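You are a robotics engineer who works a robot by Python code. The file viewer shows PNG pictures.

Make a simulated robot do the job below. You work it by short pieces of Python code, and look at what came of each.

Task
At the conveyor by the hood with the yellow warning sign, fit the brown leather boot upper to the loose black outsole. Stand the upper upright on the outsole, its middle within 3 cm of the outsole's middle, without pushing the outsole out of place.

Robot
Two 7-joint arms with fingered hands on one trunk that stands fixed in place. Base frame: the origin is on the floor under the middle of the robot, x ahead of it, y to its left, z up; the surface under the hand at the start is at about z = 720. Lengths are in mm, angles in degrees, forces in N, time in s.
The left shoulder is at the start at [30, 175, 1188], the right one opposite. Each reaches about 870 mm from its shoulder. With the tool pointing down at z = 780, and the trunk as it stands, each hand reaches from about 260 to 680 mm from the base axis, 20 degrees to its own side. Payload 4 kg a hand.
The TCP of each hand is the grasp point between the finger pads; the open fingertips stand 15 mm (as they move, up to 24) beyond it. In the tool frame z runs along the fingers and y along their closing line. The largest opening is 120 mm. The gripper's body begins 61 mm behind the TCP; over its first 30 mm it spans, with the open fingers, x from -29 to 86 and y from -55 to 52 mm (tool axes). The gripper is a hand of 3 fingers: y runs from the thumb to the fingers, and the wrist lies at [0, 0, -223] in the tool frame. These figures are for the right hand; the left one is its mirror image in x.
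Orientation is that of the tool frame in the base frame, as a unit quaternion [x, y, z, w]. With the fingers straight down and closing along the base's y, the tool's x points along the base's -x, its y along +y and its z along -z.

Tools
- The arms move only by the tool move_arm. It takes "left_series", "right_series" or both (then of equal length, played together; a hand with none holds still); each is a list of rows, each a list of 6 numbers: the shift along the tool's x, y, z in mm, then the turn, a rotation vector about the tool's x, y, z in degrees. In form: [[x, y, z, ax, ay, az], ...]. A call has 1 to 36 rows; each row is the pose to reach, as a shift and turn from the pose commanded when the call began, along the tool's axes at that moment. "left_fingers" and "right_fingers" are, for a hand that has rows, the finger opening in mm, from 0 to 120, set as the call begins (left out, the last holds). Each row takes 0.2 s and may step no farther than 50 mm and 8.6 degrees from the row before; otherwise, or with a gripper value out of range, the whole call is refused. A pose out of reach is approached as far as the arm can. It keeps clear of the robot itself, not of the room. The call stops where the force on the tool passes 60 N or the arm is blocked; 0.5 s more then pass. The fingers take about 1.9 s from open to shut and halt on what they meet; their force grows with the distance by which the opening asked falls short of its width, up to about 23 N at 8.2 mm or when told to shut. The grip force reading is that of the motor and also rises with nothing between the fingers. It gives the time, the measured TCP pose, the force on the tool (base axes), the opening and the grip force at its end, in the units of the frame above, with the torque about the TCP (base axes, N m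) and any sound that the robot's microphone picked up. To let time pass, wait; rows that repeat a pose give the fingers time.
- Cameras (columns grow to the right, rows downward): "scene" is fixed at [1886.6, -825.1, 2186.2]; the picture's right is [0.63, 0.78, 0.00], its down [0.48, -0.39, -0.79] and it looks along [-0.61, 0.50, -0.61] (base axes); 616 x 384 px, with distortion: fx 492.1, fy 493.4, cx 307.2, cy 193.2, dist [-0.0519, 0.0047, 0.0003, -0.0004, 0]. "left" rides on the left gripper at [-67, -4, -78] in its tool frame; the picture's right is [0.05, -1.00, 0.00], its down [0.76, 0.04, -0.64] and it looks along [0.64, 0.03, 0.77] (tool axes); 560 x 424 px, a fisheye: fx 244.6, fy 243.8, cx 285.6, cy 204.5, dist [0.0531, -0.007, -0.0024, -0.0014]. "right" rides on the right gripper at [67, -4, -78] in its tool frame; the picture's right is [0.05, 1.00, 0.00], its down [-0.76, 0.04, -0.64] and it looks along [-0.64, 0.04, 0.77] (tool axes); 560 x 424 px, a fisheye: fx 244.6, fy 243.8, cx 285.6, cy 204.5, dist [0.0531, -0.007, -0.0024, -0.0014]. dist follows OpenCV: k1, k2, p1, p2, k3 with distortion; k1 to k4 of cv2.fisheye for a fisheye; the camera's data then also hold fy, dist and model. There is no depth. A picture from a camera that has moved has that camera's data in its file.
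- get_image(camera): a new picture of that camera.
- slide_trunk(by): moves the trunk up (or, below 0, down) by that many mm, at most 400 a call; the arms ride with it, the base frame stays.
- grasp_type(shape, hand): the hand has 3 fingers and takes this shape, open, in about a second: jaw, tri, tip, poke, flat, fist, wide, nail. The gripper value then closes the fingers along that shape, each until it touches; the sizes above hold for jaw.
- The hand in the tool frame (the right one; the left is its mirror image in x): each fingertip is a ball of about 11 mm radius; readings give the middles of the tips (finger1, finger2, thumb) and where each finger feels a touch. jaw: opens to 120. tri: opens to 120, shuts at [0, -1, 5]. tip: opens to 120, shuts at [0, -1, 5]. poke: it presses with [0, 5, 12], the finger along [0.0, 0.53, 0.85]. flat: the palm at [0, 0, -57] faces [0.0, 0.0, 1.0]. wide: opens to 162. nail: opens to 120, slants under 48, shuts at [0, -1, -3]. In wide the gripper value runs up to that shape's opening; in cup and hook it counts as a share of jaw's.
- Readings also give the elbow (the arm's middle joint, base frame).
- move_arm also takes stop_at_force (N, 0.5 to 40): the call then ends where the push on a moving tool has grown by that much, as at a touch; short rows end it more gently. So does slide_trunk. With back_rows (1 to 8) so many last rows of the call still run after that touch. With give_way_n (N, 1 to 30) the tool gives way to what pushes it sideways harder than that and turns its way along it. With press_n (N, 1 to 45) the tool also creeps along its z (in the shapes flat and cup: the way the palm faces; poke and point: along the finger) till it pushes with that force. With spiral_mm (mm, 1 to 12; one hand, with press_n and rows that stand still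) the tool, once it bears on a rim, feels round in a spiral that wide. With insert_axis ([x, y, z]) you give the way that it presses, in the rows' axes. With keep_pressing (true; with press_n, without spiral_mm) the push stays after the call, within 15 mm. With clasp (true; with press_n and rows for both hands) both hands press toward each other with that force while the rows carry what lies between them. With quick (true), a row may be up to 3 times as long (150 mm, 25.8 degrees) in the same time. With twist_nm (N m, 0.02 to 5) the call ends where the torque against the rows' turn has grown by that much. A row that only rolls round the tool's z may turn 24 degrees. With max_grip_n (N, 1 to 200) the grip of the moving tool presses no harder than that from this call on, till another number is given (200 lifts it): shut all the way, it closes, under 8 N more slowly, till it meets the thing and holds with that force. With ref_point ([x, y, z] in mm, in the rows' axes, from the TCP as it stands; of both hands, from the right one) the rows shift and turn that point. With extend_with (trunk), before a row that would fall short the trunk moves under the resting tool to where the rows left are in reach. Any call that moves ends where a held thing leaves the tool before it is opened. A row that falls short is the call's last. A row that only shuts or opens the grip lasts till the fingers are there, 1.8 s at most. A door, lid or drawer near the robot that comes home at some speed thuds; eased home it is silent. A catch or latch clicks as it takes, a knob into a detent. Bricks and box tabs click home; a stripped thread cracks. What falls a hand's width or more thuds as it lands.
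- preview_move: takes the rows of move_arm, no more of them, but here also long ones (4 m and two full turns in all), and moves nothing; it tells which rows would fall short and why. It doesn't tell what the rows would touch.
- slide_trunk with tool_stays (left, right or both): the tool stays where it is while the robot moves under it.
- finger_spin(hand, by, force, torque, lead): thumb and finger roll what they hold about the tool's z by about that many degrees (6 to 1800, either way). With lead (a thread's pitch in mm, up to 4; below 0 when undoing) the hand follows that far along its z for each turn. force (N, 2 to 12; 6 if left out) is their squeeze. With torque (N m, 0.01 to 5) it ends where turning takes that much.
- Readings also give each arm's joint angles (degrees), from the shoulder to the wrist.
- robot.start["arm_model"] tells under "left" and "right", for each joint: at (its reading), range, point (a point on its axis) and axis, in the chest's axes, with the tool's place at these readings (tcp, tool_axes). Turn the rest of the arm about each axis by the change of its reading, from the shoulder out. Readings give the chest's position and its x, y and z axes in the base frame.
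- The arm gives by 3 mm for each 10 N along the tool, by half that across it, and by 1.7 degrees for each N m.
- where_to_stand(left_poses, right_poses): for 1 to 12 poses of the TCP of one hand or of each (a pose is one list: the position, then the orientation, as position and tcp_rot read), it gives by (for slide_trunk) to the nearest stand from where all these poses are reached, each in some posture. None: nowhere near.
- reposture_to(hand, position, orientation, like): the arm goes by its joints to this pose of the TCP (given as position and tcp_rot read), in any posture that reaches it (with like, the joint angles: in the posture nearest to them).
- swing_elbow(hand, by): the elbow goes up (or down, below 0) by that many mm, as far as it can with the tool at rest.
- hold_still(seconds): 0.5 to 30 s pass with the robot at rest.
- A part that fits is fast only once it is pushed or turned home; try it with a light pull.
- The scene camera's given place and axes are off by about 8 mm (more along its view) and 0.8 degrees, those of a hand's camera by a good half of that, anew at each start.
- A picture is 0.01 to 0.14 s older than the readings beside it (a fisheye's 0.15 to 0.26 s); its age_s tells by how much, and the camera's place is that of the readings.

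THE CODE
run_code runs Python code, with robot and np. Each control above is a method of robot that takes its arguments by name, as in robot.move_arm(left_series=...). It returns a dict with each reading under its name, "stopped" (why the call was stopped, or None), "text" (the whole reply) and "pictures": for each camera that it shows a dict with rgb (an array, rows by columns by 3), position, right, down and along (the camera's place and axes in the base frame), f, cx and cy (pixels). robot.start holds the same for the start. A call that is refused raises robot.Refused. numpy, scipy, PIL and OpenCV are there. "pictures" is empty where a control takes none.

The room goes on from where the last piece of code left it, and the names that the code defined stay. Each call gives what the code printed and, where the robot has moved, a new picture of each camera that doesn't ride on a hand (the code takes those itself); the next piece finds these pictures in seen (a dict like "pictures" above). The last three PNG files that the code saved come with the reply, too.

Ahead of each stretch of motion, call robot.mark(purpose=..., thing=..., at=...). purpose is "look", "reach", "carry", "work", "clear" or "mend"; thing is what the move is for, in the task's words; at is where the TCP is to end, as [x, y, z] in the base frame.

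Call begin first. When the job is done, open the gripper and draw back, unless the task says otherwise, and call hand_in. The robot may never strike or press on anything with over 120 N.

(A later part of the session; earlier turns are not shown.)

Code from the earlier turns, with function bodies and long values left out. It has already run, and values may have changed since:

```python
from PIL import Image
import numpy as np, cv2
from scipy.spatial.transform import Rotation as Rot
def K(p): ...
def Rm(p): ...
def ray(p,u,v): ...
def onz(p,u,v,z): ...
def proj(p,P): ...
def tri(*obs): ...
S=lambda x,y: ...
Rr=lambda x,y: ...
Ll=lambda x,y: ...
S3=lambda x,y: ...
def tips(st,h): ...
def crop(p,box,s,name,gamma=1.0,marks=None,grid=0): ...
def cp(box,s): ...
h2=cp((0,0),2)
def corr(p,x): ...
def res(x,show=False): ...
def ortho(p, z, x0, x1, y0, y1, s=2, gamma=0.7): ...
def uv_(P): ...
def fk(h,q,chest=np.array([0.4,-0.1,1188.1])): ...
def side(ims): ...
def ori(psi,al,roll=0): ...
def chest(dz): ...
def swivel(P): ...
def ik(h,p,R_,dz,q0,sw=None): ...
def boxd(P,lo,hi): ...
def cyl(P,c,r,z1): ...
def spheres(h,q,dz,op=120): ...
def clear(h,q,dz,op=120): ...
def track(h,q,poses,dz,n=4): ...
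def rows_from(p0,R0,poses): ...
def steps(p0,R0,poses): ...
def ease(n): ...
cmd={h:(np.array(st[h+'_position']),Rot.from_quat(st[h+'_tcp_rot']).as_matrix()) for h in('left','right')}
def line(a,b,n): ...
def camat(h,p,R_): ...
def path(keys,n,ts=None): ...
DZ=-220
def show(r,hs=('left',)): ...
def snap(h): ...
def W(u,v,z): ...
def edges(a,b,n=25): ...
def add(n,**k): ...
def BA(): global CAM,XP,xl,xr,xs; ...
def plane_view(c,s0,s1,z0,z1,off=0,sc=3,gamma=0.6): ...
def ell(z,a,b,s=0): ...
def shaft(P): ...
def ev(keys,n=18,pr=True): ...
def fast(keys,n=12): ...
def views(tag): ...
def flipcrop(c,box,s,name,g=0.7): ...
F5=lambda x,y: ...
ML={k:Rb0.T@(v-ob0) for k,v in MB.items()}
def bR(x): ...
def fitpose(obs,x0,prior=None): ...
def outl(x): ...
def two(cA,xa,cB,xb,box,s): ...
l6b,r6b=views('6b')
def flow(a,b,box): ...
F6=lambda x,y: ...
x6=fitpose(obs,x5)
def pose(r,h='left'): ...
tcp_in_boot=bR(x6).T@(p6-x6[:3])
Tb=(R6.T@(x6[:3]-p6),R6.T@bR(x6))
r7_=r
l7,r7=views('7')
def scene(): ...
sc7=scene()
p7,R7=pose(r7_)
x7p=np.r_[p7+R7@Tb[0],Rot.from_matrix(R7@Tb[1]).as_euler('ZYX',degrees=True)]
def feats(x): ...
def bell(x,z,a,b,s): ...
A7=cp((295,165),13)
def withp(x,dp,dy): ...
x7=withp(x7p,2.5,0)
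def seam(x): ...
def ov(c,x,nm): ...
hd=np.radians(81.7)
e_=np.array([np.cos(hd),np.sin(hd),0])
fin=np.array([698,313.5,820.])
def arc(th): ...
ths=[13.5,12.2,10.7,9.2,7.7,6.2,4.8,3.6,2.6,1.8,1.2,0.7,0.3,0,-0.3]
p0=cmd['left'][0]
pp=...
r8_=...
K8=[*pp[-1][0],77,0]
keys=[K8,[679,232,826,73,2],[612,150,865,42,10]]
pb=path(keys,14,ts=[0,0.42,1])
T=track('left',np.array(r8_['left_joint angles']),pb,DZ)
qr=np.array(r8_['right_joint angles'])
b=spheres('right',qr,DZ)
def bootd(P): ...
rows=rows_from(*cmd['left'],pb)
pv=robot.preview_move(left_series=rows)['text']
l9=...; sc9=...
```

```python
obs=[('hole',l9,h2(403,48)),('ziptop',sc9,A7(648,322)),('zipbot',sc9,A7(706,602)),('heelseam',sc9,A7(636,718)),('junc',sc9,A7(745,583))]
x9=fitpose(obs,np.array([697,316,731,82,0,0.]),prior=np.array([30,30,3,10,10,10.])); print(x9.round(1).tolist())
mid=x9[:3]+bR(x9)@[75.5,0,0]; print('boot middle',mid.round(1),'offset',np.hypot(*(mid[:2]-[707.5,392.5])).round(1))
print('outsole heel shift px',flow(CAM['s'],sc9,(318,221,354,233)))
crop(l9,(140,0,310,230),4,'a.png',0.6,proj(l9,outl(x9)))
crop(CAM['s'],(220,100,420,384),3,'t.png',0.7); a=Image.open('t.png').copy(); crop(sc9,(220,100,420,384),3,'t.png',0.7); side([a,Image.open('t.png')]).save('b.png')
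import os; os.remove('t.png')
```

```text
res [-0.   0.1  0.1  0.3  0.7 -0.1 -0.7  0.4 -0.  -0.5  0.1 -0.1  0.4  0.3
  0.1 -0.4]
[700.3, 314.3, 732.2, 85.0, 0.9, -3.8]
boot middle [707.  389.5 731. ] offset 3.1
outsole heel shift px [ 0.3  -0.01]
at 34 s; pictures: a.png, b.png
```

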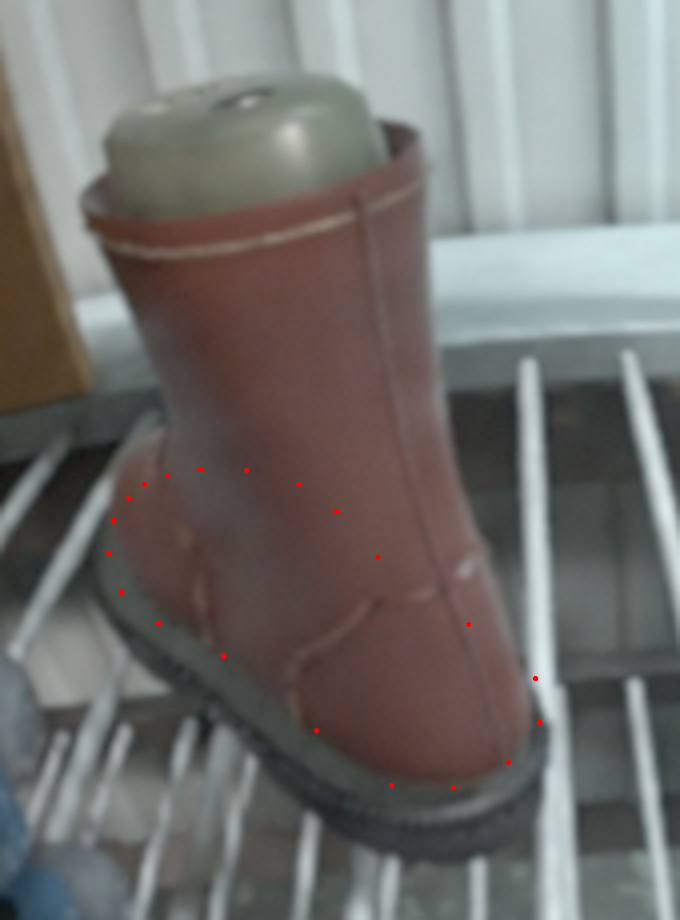

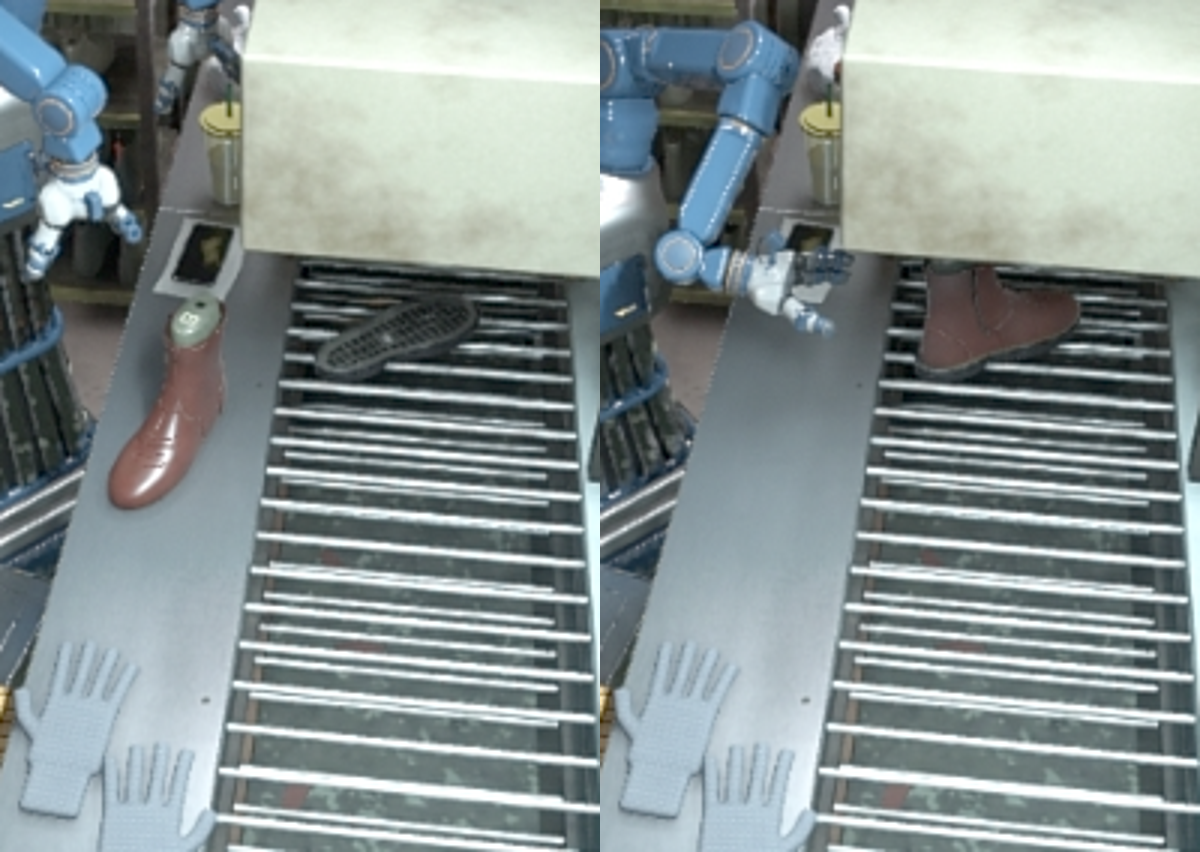

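```python
l10,r10=views('10'); print('shaft top shift px',flow(l9,l10,(150,10,260,90)))
```

```text
shaft top shift px [-0.06 -0.01]
at 34 s; pictures: none, as the robot has not moved
```

Request:
hand_in()

```text
Handed in.
```

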